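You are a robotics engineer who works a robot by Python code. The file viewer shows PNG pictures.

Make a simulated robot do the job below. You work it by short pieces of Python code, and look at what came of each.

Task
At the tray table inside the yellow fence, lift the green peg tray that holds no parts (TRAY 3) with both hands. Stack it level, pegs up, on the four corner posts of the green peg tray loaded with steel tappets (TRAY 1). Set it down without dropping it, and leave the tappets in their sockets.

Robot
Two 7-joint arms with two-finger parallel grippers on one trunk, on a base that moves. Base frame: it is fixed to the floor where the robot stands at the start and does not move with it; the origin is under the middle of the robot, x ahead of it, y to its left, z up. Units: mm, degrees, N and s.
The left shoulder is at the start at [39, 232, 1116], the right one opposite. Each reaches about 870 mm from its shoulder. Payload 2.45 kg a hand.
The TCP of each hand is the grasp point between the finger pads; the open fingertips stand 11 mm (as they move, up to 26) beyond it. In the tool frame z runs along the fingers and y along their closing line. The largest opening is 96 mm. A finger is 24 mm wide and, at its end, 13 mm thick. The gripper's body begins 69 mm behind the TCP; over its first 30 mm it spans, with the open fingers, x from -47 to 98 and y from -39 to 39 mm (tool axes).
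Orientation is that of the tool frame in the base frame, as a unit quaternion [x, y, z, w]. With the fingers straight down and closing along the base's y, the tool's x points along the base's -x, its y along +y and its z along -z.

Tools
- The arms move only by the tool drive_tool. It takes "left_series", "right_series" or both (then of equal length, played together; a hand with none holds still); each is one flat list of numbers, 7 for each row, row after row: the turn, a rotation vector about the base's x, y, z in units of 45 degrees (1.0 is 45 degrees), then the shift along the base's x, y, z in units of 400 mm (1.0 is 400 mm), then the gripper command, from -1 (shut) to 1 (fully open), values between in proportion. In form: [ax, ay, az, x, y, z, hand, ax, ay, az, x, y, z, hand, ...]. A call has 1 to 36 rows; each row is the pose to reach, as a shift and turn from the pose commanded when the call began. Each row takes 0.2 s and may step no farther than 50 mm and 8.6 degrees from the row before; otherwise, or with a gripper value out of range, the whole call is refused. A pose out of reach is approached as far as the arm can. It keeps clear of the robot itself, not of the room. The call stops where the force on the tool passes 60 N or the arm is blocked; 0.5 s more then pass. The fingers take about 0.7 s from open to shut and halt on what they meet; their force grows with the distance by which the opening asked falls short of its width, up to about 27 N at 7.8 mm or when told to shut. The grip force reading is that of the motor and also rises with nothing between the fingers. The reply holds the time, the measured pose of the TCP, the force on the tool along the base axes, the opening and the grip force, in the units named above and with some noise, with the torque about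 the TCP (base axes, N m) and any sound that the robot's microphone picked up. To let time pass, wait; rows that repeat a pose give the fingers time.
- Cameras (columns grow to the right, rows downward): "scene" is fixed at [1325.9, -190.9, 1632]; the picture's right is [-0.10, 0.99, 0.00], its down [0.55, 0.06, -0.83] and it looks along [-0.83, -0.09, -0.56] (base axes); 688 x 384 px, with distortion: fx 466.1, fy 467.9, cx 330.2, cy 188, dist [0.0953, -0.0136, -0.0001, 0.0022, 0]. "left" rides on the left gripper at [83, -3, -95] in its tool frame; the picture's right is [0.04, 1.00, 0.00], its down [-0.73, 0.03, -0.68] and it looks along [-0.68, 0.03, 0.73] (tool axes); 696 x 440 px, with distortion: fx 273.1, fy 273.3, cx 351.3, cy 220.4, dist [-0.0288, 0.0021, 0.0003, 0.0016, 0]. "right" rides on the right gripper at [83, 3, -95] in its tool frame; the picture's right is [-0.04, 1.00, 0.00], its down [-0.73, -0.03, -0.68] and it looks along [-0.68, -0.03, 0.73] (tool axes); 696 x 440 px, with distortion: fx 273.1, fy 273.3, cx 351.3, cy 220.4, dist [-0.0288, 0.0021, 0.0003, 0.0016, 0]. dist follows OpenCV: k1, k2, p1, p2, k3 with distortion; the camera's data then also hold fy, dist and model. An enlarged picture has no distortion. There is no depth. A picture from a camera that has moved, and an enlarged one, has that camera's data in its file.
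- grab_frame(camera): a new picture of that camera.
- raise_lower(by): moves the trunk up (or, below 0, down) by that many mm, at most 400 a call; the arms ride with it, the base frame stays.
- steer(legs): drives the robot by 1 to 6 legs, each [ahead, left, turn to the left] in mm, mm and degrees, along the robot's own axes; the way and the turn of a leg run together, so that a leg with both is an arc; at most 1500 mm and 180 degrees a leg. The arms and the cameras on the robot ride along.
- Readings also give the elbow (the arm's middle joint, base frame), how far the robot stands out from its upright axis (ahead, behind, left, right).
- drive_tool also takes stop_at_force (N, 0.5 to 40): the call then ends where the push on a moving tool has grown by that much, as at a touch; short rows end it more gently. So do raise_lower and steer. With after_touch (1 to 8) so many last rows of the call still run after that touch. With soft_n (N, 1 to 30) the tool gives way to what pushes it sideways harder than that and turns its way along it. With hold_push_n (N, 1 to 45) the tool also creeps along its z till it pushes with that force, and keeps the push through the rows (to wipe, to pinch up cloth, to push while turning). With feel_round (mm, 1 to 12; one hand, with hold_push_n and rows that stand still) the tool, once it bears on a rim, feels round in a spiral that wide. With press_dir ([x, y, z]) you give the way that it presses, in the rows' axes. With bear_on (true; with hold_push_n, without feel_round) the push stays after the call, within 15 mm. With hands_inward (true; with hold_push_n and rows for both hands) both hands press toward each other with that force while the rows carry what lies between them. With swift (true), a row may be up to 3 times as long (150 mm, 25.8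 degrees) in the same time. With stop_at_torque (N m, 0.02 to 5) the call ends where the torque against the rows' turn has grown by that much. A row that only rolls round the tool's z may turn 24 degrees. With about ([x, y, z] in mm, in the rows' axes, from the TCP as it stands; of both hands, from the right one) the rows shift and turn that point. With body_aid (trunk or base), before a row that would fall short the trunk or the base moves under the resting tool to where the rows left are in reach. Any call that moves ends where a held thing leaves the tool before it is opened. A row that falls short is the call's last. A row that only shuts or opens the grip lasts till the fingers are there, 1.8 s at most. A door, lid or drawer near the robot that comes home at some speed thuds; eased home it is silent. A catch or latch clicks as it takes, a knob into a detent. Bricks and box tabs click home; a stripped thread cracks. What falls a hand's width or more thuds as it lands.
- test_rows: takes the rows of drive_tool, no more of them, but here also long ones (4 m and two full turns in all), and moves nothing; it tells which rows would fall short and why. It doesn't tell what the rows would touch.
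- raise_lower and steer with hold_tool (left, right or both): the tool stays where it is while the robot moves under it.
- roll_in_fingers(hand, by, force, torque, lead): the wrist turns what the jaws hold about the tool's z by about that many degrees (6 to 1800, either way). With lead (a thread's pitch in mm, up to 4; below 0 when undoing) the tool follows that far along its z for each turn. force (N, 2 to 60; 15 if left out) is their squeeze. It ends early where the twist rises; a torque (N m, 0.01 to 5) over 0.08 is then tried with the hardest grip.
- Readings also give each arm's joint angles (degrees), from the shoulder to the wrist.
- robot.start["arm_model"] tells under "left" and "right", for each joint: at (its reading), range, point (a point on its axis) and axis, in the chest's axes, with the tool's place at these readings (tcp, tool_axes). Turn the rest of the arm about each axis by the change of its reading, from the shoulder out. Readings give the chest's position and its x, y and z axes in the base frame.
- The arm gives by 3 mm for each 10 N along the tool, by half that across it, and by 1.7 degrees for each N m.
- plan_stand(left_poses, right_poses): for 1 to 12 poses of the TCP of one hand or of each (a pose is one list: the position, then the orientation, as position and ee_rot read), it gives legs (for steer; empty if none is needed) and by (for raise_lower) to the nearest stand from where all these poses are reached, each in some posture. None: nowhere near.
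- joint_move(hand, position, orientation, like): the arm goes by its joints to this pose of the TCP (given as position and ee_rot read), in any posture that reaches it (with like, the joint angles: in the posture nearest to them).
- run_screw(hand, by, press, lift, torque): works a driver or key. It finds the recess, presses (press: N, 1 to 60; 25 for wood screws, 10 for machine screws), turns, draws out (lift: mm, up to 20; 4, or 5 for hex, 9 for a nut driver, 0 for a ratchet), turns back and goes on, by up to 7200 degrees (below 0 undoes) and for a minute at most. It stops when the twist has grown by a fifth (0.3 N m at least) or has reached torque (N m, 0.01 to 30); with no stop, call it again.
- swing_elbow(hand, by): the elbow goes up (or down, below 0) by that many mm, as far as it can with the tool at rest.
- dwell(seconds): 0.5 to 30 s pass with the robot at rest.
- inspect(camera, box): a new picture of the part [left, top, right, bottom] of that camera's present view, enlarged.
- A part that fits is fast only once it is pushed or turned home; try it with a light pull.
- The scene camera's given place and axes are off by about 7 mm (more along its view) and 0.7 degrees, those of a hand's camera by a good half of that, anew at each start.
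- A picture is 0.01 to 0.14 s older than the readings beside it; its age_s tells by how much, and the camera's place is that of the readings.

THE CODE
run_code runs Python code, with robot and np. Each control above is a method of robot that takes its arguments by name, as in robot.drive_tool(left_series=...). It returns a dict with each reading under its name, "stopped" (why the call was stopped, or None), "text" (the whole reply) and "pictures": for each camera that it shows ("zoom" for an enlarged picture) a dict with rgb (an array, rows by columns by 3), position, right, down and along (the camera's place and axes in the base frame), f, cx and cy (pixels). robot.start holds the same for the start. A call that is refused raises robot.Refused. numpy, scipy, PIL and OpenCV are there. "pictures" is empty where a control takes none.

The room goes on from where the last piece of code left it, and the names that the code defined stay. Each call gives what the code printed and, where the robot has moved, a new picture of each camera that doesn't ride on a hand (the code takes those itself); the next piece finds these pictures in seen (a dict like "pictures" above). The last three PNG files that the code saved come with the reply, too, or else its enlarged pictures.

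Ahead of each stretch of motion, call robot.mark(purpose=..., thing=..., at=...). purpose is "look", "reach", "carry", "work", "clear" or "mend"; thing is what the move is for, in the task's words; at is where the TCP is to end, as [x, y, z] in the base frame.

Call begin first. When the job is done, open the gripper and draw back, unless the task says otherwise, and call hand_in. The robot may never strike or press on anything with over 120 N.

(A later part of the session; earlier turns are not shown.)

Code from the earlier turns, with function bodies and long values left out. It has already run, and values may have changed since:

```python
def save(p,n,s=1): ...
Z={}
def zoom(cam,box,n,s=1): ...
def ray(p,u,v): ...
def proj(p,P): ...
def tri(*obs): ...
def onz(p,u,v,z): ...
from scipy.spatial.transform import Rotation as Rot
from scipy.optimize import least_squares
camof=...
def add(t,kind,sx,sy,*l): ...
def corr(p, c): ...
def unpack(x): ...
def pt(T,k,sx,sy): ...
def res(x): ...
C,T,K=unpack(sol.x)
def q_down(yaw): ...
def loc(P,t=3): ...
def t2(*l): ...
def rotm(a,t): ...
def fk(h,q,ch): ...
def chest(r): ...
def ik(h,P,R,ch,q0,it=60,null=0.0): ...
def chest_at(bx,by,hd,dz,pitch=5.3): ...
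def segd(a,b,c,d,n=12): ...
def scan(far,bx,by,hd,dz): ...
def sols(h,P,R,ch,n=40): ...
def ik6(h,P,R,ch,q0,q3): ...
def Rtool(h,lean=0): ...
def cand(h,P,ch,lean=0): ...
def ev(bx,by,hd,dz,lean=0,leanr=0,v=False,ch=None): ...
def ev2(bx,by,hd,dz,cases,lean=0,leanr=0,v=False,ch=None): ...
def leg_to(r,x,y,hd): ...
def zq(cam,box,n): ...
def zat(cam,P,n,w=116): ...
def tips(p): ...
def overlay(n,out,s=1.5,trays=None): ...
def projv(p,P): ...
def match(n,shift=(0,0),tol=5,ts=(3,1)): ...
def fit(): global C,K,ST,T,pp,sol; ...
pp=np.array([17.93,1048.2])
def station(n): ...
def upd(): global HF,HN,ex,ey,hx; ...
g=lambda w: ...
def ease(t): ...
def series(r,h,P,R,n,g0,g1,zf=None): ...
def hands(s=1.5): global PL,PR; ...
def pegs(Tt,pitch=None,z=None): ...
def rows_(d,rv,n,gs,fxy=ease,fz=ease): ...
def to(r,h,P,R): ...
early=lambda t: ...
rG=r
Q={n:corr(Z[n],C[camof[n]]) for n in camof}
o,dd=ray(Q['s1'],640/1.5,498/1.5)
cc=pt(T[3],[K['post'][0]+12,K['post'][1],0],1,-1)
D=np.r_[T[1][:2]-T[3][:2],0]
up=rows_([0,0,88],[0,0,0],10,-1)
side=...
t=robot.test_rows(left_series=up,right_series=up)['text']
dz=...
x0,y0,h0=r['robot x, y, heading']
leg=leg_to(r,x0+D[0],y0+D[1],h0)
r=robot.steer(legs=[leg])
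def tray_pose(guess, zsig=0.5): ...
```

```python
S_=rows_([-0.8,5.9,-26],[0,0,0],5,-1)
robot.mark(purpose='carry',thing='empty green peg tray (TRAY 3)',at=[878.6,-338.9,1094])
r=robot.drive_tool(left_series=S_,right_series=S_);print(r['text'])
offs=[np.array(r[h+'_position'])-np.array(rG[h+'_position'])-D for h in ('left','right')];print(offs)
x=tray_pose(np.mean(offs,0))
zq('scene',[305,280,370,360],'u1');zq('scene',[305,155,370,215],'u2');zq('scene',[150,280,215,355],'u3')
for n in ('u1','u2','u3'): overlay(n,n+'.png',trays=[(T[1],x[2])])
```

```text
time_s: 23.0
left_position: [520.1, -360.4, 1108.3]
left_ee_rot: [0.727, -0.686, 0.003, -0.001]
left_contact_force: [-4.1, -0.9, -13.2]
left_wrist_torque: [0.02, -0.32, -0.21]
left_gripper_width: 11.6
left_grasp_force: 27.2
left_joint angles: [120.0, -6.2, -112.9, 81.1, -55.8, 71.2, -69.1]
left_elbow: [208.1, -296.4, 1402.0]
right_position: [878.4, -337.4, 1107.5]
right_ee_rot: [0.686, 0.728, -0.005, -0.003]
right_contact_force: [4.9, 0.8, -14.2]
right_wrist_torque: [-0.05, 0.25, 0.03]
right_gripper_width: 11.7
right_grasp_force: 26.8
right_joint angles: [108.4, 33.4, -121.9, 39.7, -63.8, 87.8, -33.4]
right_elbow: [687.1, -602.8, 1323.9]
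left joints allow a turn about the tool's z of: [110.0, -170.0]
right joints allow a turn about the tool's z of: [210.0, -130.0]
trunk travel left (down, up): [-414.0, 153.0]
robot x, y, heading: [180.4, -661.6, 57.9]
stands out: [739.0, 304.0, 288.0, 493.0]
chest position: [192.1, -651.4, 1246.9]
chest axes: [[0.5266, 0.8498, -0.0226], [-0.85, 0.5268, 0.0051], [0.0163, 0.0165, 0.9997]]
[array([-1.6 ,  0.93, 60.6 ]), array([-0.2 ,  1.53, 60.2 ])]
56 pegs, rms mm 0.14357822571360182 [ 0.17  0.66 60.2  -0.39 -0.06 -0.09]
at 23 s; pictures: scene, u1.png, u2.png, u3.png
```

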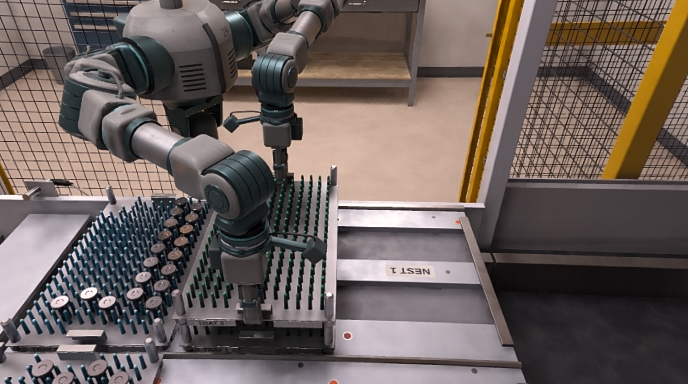

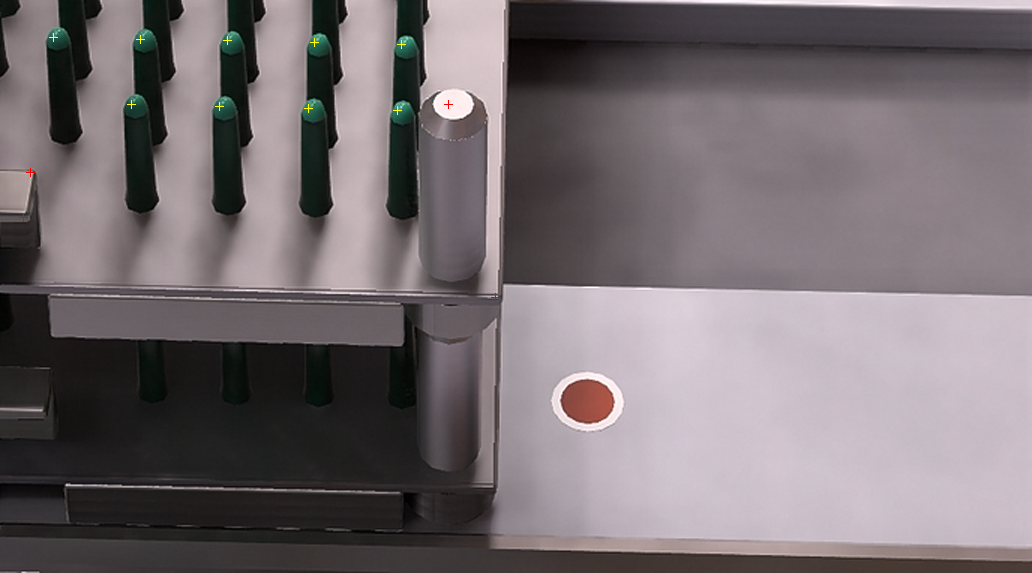

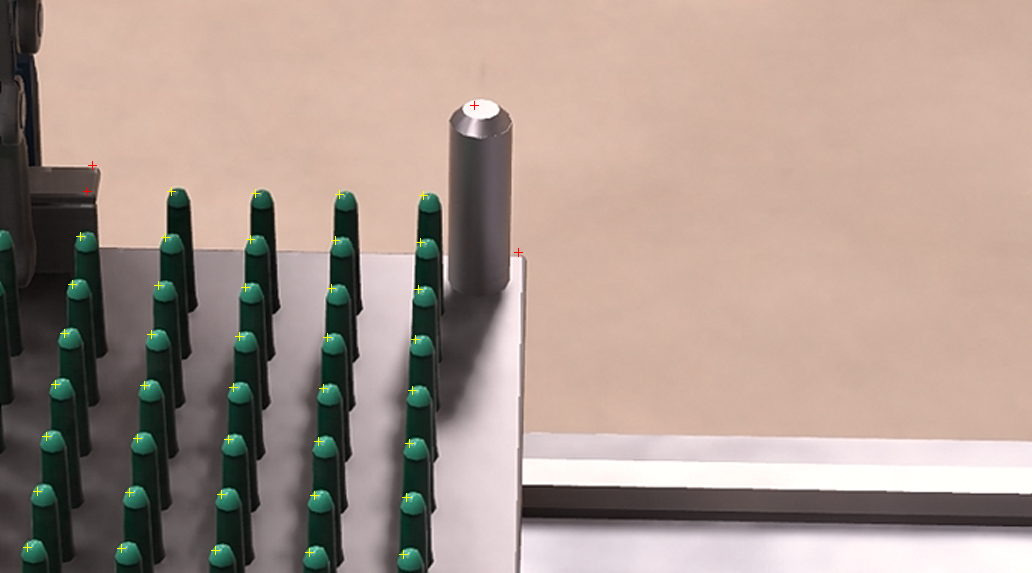

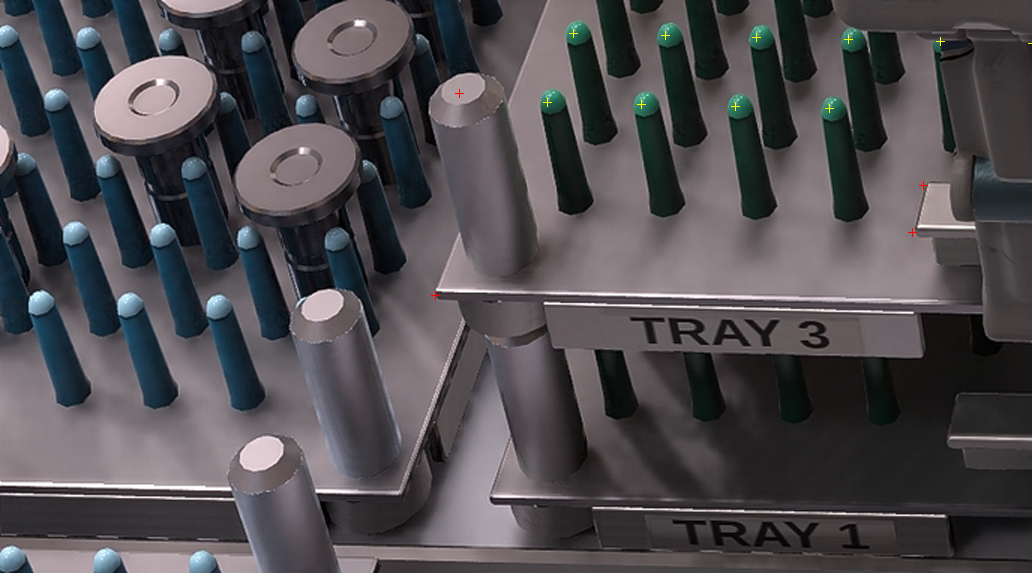

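```python
S_=rows_([0,-0.5,-18],[0,0,0],12,-1,lambda t:min(1,t*4),lambda t:t)
robot.mark(purpose='carry',thing='empty green peg tray (TRAY 3)',at=[878.4,-338,1094])
r=robot.drive_tool(left_series=S_,right_series=S_,stop_at_force=11);print(r['text'])
offs=[np.array(r[h+'_position'])-np.array(rG[h+'_position'])-D for h in ('left','right')];print(offs)
x=tray_pose(np.mean(offs,0))
zq('scene',[305,280,370,360],'u1');zq('scene',[305,155,370,215],'u2');zq('scene',[150,280,215,355],'u3')
for n in ('u1','u2','u3'): overlay(n,n+'.png',trays=[(T[1],x[2])])
```

```text
time_s: 26.3
left_position: [521.5, -359.7, 1095.8]
left_ee_rot: [0.727, -0.686, 0.005, -0.003]
left_contact_force: [-4.5, 0.0, -11.2]
left_wrist_torque: [0.07, -0.26, -0.06]
left_gripper_width: 11.6
left_grasp_force: 27.3
left_joint angles: [119.0, -6.3, -113.6, 81.9, -56.9, 69.8, -68.3]
left_elbow: [208.4, -295.0, 1394.7]
right_position: [878.4, -338.3, 1095.3]
right_ee_rot: [0.686, 0.728, -0.004, -0.005]
right_contact_force: [3.8, 0.6, -11.0]
right_wrist_torque: [-0.06, 0.33, -0.01]
right_gripper_width: 11.7
right_grasp_force: 27.0
right_joint angles: [107.2, 33.9, -121.6, 40.3, -64.0, 86.5, -33.4]
right_elbow: [686.8, -606.4, 1313.5]
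left joints allow a turn about the tool's z of: [110.0, -170.0]
right joints allow a turn about the tool's z of: [210.0, -140.0]
trunk travel left (down, up): [-414.0, 153.0]
robot x, y, heading: [180.4, -661.8, 57.9]
stands out: [738.0, 304.0, 289.0, 495.0]
chest position: [192.8, -652.4, 1245.4]
chest axes: [[0.5266, 0.8498, -0.0221], [-0.85, 0.5268, 0.0046], [0.0156, 0.0164, 0.9997]]
stopped in row 12 (left hand): the force on the tool changed by as much as was asked; the commanded pose now lies on the row's line, as far along as the tool got
[array([-0.2 ,  1.63, 48.1 ]), array([-0.2 ,  0.63, 48.  ])]
48 pegs, rms mm 0.07577718232236196 [ 0.73  0.14 47.97 -0.15 -0.02  0.07]
at 26 s; pictures: scene, u1.png, u2.png, u3.png
```

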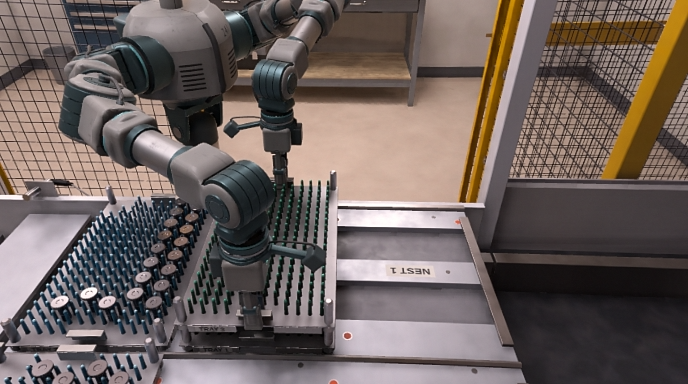

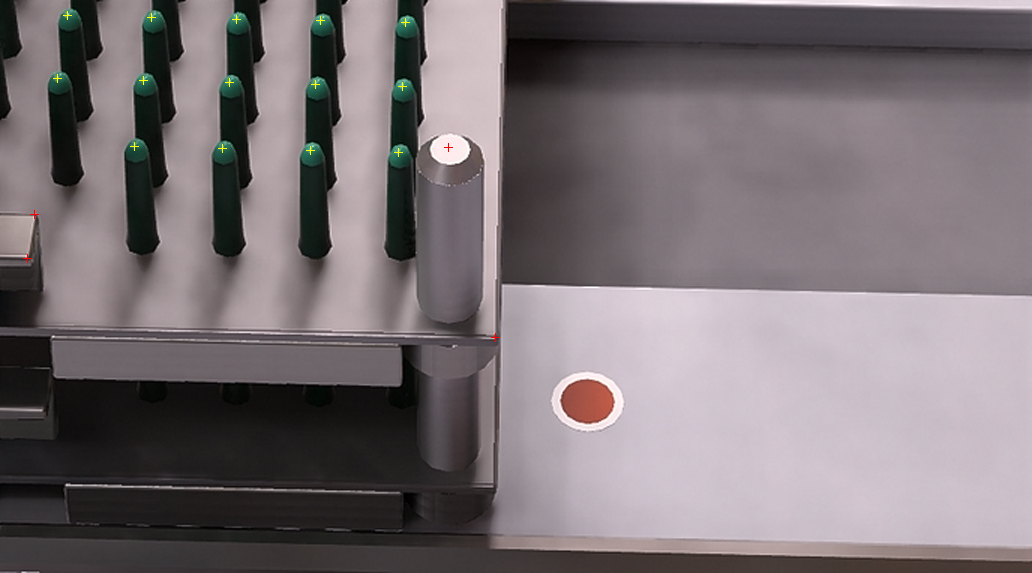

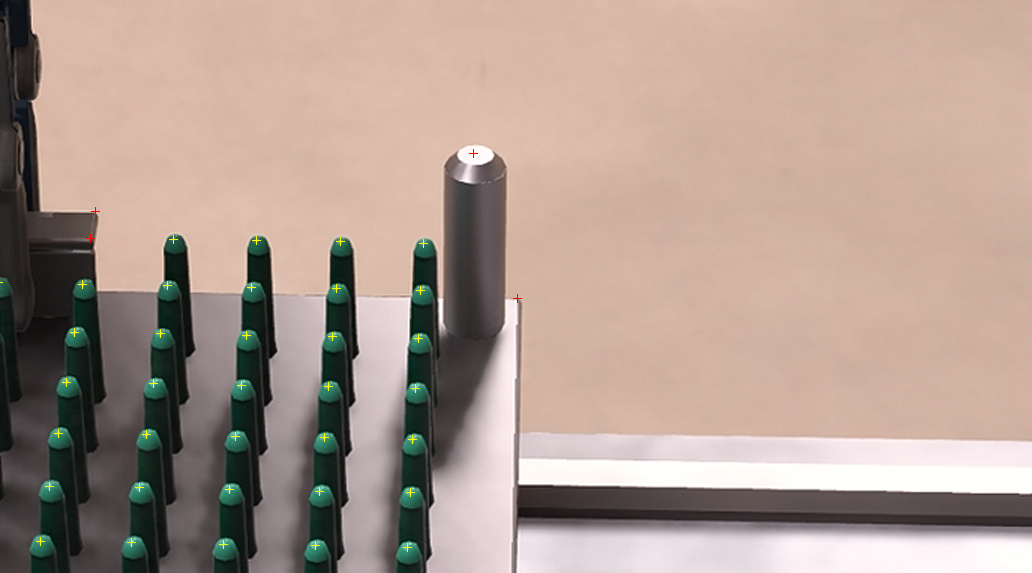

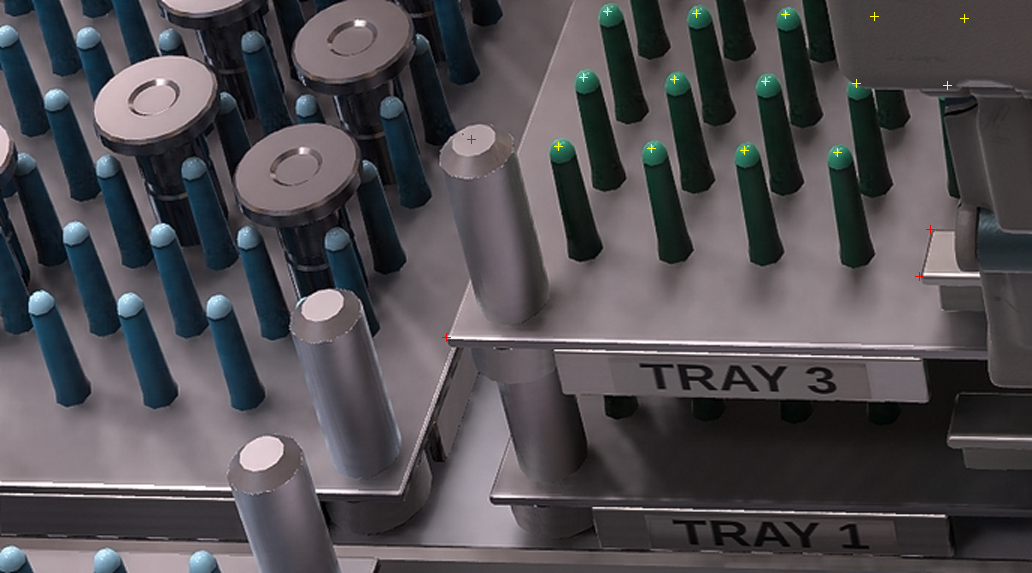

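```python
S_=rows_([0,0,-3.5],[0,0,0],4,-1,fz=lambda t:t)
robot.mark(purpose='carry',thing='empty green peg tray (TRAY 3)',at=[878.4,-338,1094.5])
r=robot.drive_tool(left_series=S_,right_series=S_);print(r['text'])
offs=[np.array(r[h+'_position'])-np.array(rG[h+'_position'])-D for h in ('left','right')];print(offs)
x=tray_pose(np.mean(offs,0))
zq('scene',[160,285,350,360],'u1');save(Z['u1'],'u1.png',1.8)
```

```text
time_s: 27.1
left_position: [521.6, -359.8, 1095.8]
left_ee_rot: [0.728, -0.686, 0.004, -0.002]
left_contact_force: [-6.0, -0.5, -5.2]
left_wrist_torque: [0.02, -0.17, -0.21]
left_gripper_width: 11.6
left_grasp_force: 26.7
left_joint angles: [118.9, -6.5, -113.6, 81.5, -56.9, 70.0, -68.4]
left_elbow: [212.4, -293.8, 1393.4]
right_position: [878.3, -338.3, 1095.3]
right_ee_rot: [0.686, 0.728, -0.004, -0.004]
right_contact_force: [7.2, 3.5, -6.9]
right_wrist_torque: [-0.09, 0.38, 0.03]
right_gripper_width: 11.7
right_grasp_force: 27.1
right_joint angles: [107.0, 33.9, -121.5, 40.1, -64.0, 86.4, -33.5]
right_elbow: [687.7, -604.2, 1315.8]
left joints allow a turn about the tool's z of: [110.0, -170.0]
right joints allow a turn about the tool's z of: [210.0, -140.0]
trunk travel left (down, up): [-414.0, 153.0]
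robot x, y, heading: [180.4, -661.6, 57.9]
stands out: [738.0, 304.0, 289.0, 494.0]
chest position: [191.4, -652.7, 1245.7]
chest axes: [[0.5266, 0.8499, -0.0215], [-0.85, 0.5268, 0.004], [0.0147, 0.0161, 0.9998]]
[array([-0.1 ,  1.53, 48.1 ]), array([-0.3 ,  0.63, 48.  ])]
52 pegs, rms mm 0.0849257643188597 [ 0.68  0.04 47.95 -0.15 -0.02  0.06]
at 27 s; pictures: scene, u1.png
```

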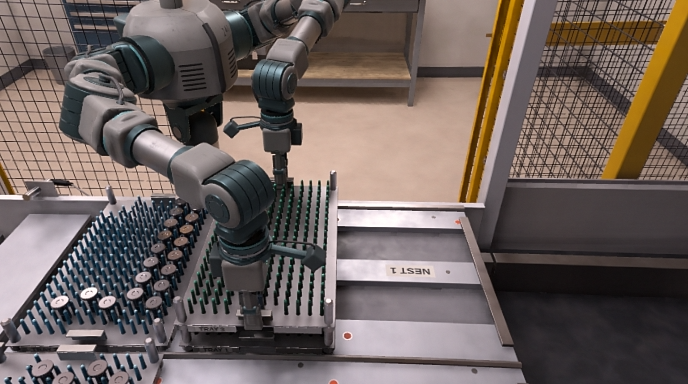

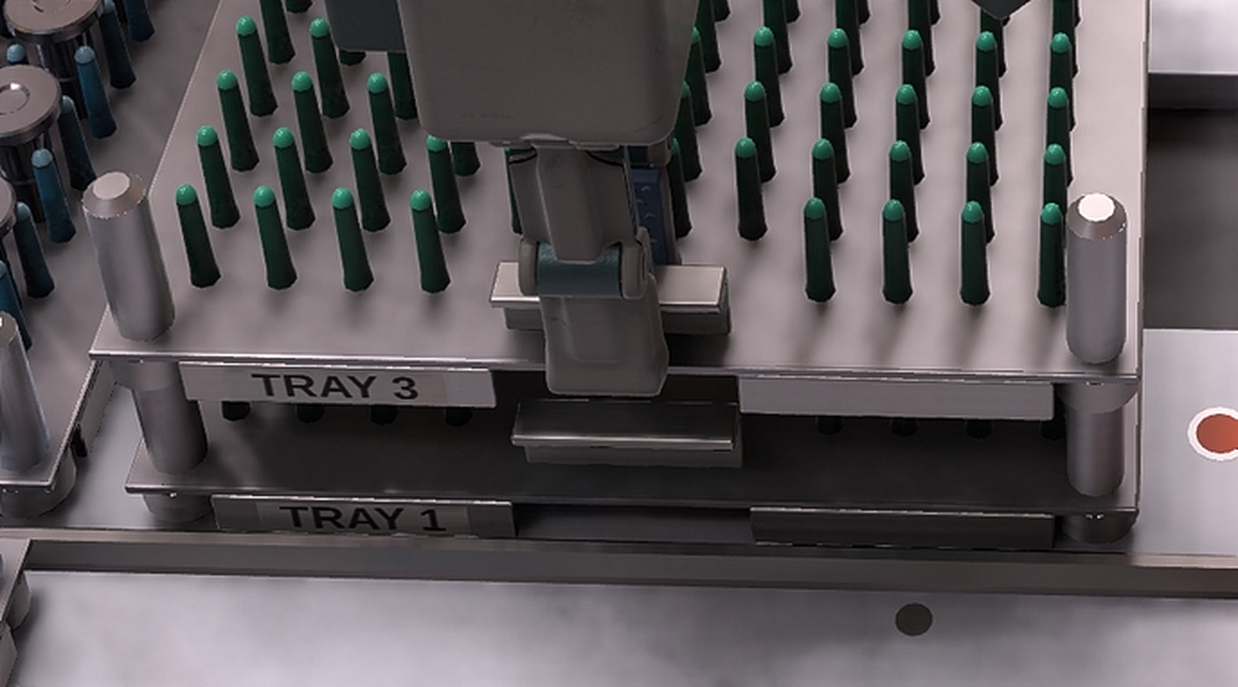

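```python
def away(dx,dy):
    o=[0,0,0,0,0,0,g(24)];n=12
    for i in range(1,n+1):
        t=i/n;z=130*ease(t);s_=ease(max(0,(t-0.4)/0.6))
        o+=[0,0,0,dx*s_/400,dy*s_/400,z/400,g(24) if z<55 else min(1,g(24)+(1-g(24))*(z-55)/55)]
    return [float(v) for v in o]
Ls=away(-60,0);Rs=away(-70,-60)
t=robot.test_rows(left_series=Ls,right_series=Rs)['text'];print(t)
if 'every row' in t:
    robot.mark(purpose='clear',thing='empty green peg tray (TRAY 3)',at=[808,-398,1225])
    r=robot.drive_tool(left_series=Ls,right_series=Rs);print(r['text'])
    x=tray_pose([0.5,0,48])
    zq('scene',[160,270,350,360],'u1');overlay('u1','u1.png',trays=[(T[1],48)])
    zq('left',[60,0,600,340],'u2');save(Z['u2'],'u2.png',1.5)
    zat('left',pt(T[1],[K['post'][0],K['post'][1],1055],-1,-1),'u3',170);save(Z['u3'],'u3.png',1.5)
```

```text
every row is in reach
time_s: 31.1
left_position: [459.5, -360.7, 1221.7]
left_ee_rot: [0.73, -0.684, 0.002, 0.003]
left_contact_force: [-0.4, -0.3, 0.1]
left_wrist_torque: [0.02, 0.04, 0.0]
left_gripper_width: 95.7
left_grasp_force: 0.1
left_joint angles: [130.3, 3.6, -105.8, 87.7, -49.6, 81.3, -69.2]
left_elbow: [145.8, -293.9, 1457.4]
right_position: [805.8, -399.7, 1221.8]
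right_ee_rot: [0.686, 0.728, 0.003, 0.0]
right_contact_force: [0.7, 0.4, -0.1]
right_wrist_torque: [-0.05, 0.0, -0.02]
right_gripper_width: 95.5
right_grasp_force: 0.0
right_joint angles: [128.3, 46.0, -122.2, 70.2, -65.7, 94.9, -17.2]
right_elbow: [697.2, -701.6, 1391.8]
left joints allow a turn about the tool's z of: [110.0, -280.0]
right joints allow a turn about the tool's z of: [190.0, -150.0]
trunk travel left (down, up): [-414.0, 153.0]
robot x, y, heading: [180.4, -661.7, 57.9]
stands out: [647.0, 304.0, 294.0, 542.0]
chest position: [187.5, -654.8, 1245.6]
chest axes: [[0.5267, 0.8499, -0.0186], [-0.85, 0.5268, 0.0026], [0.0121, 0.0145, 0.9998]]
83 pegs, rms mm 0.09303407012434893 [ 0.26 -0.03 47.73 -0.04 -0.02  0.02]
at 31 s; pictures: scene, u1.png, u2.png, u3.png
```

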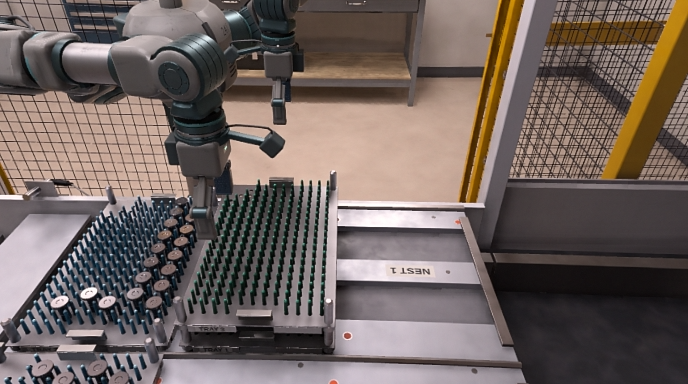

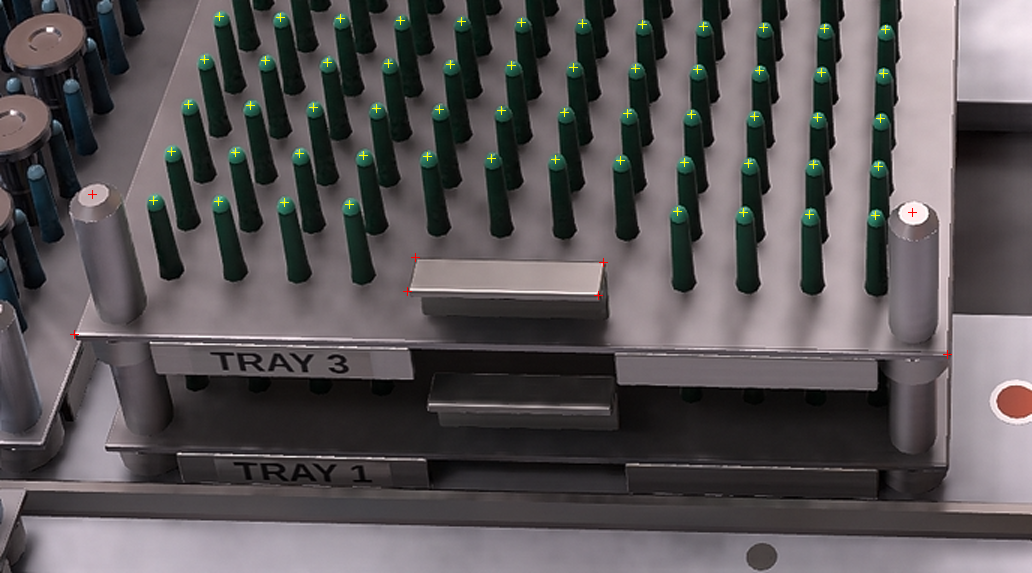

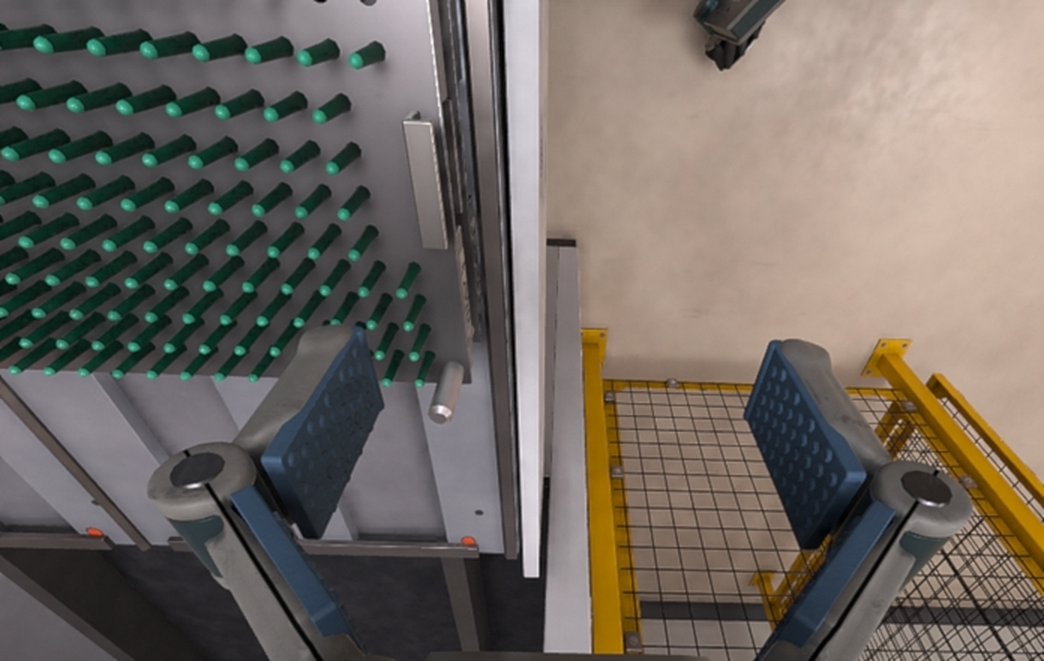

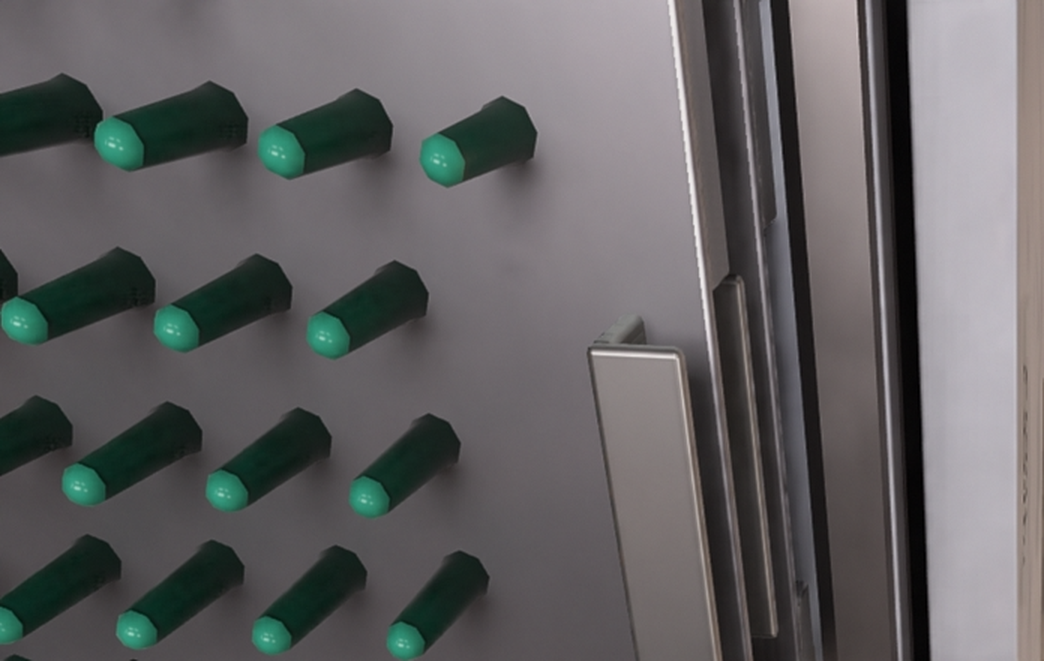

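Request:
hand_in()

```text
Handed in.
```

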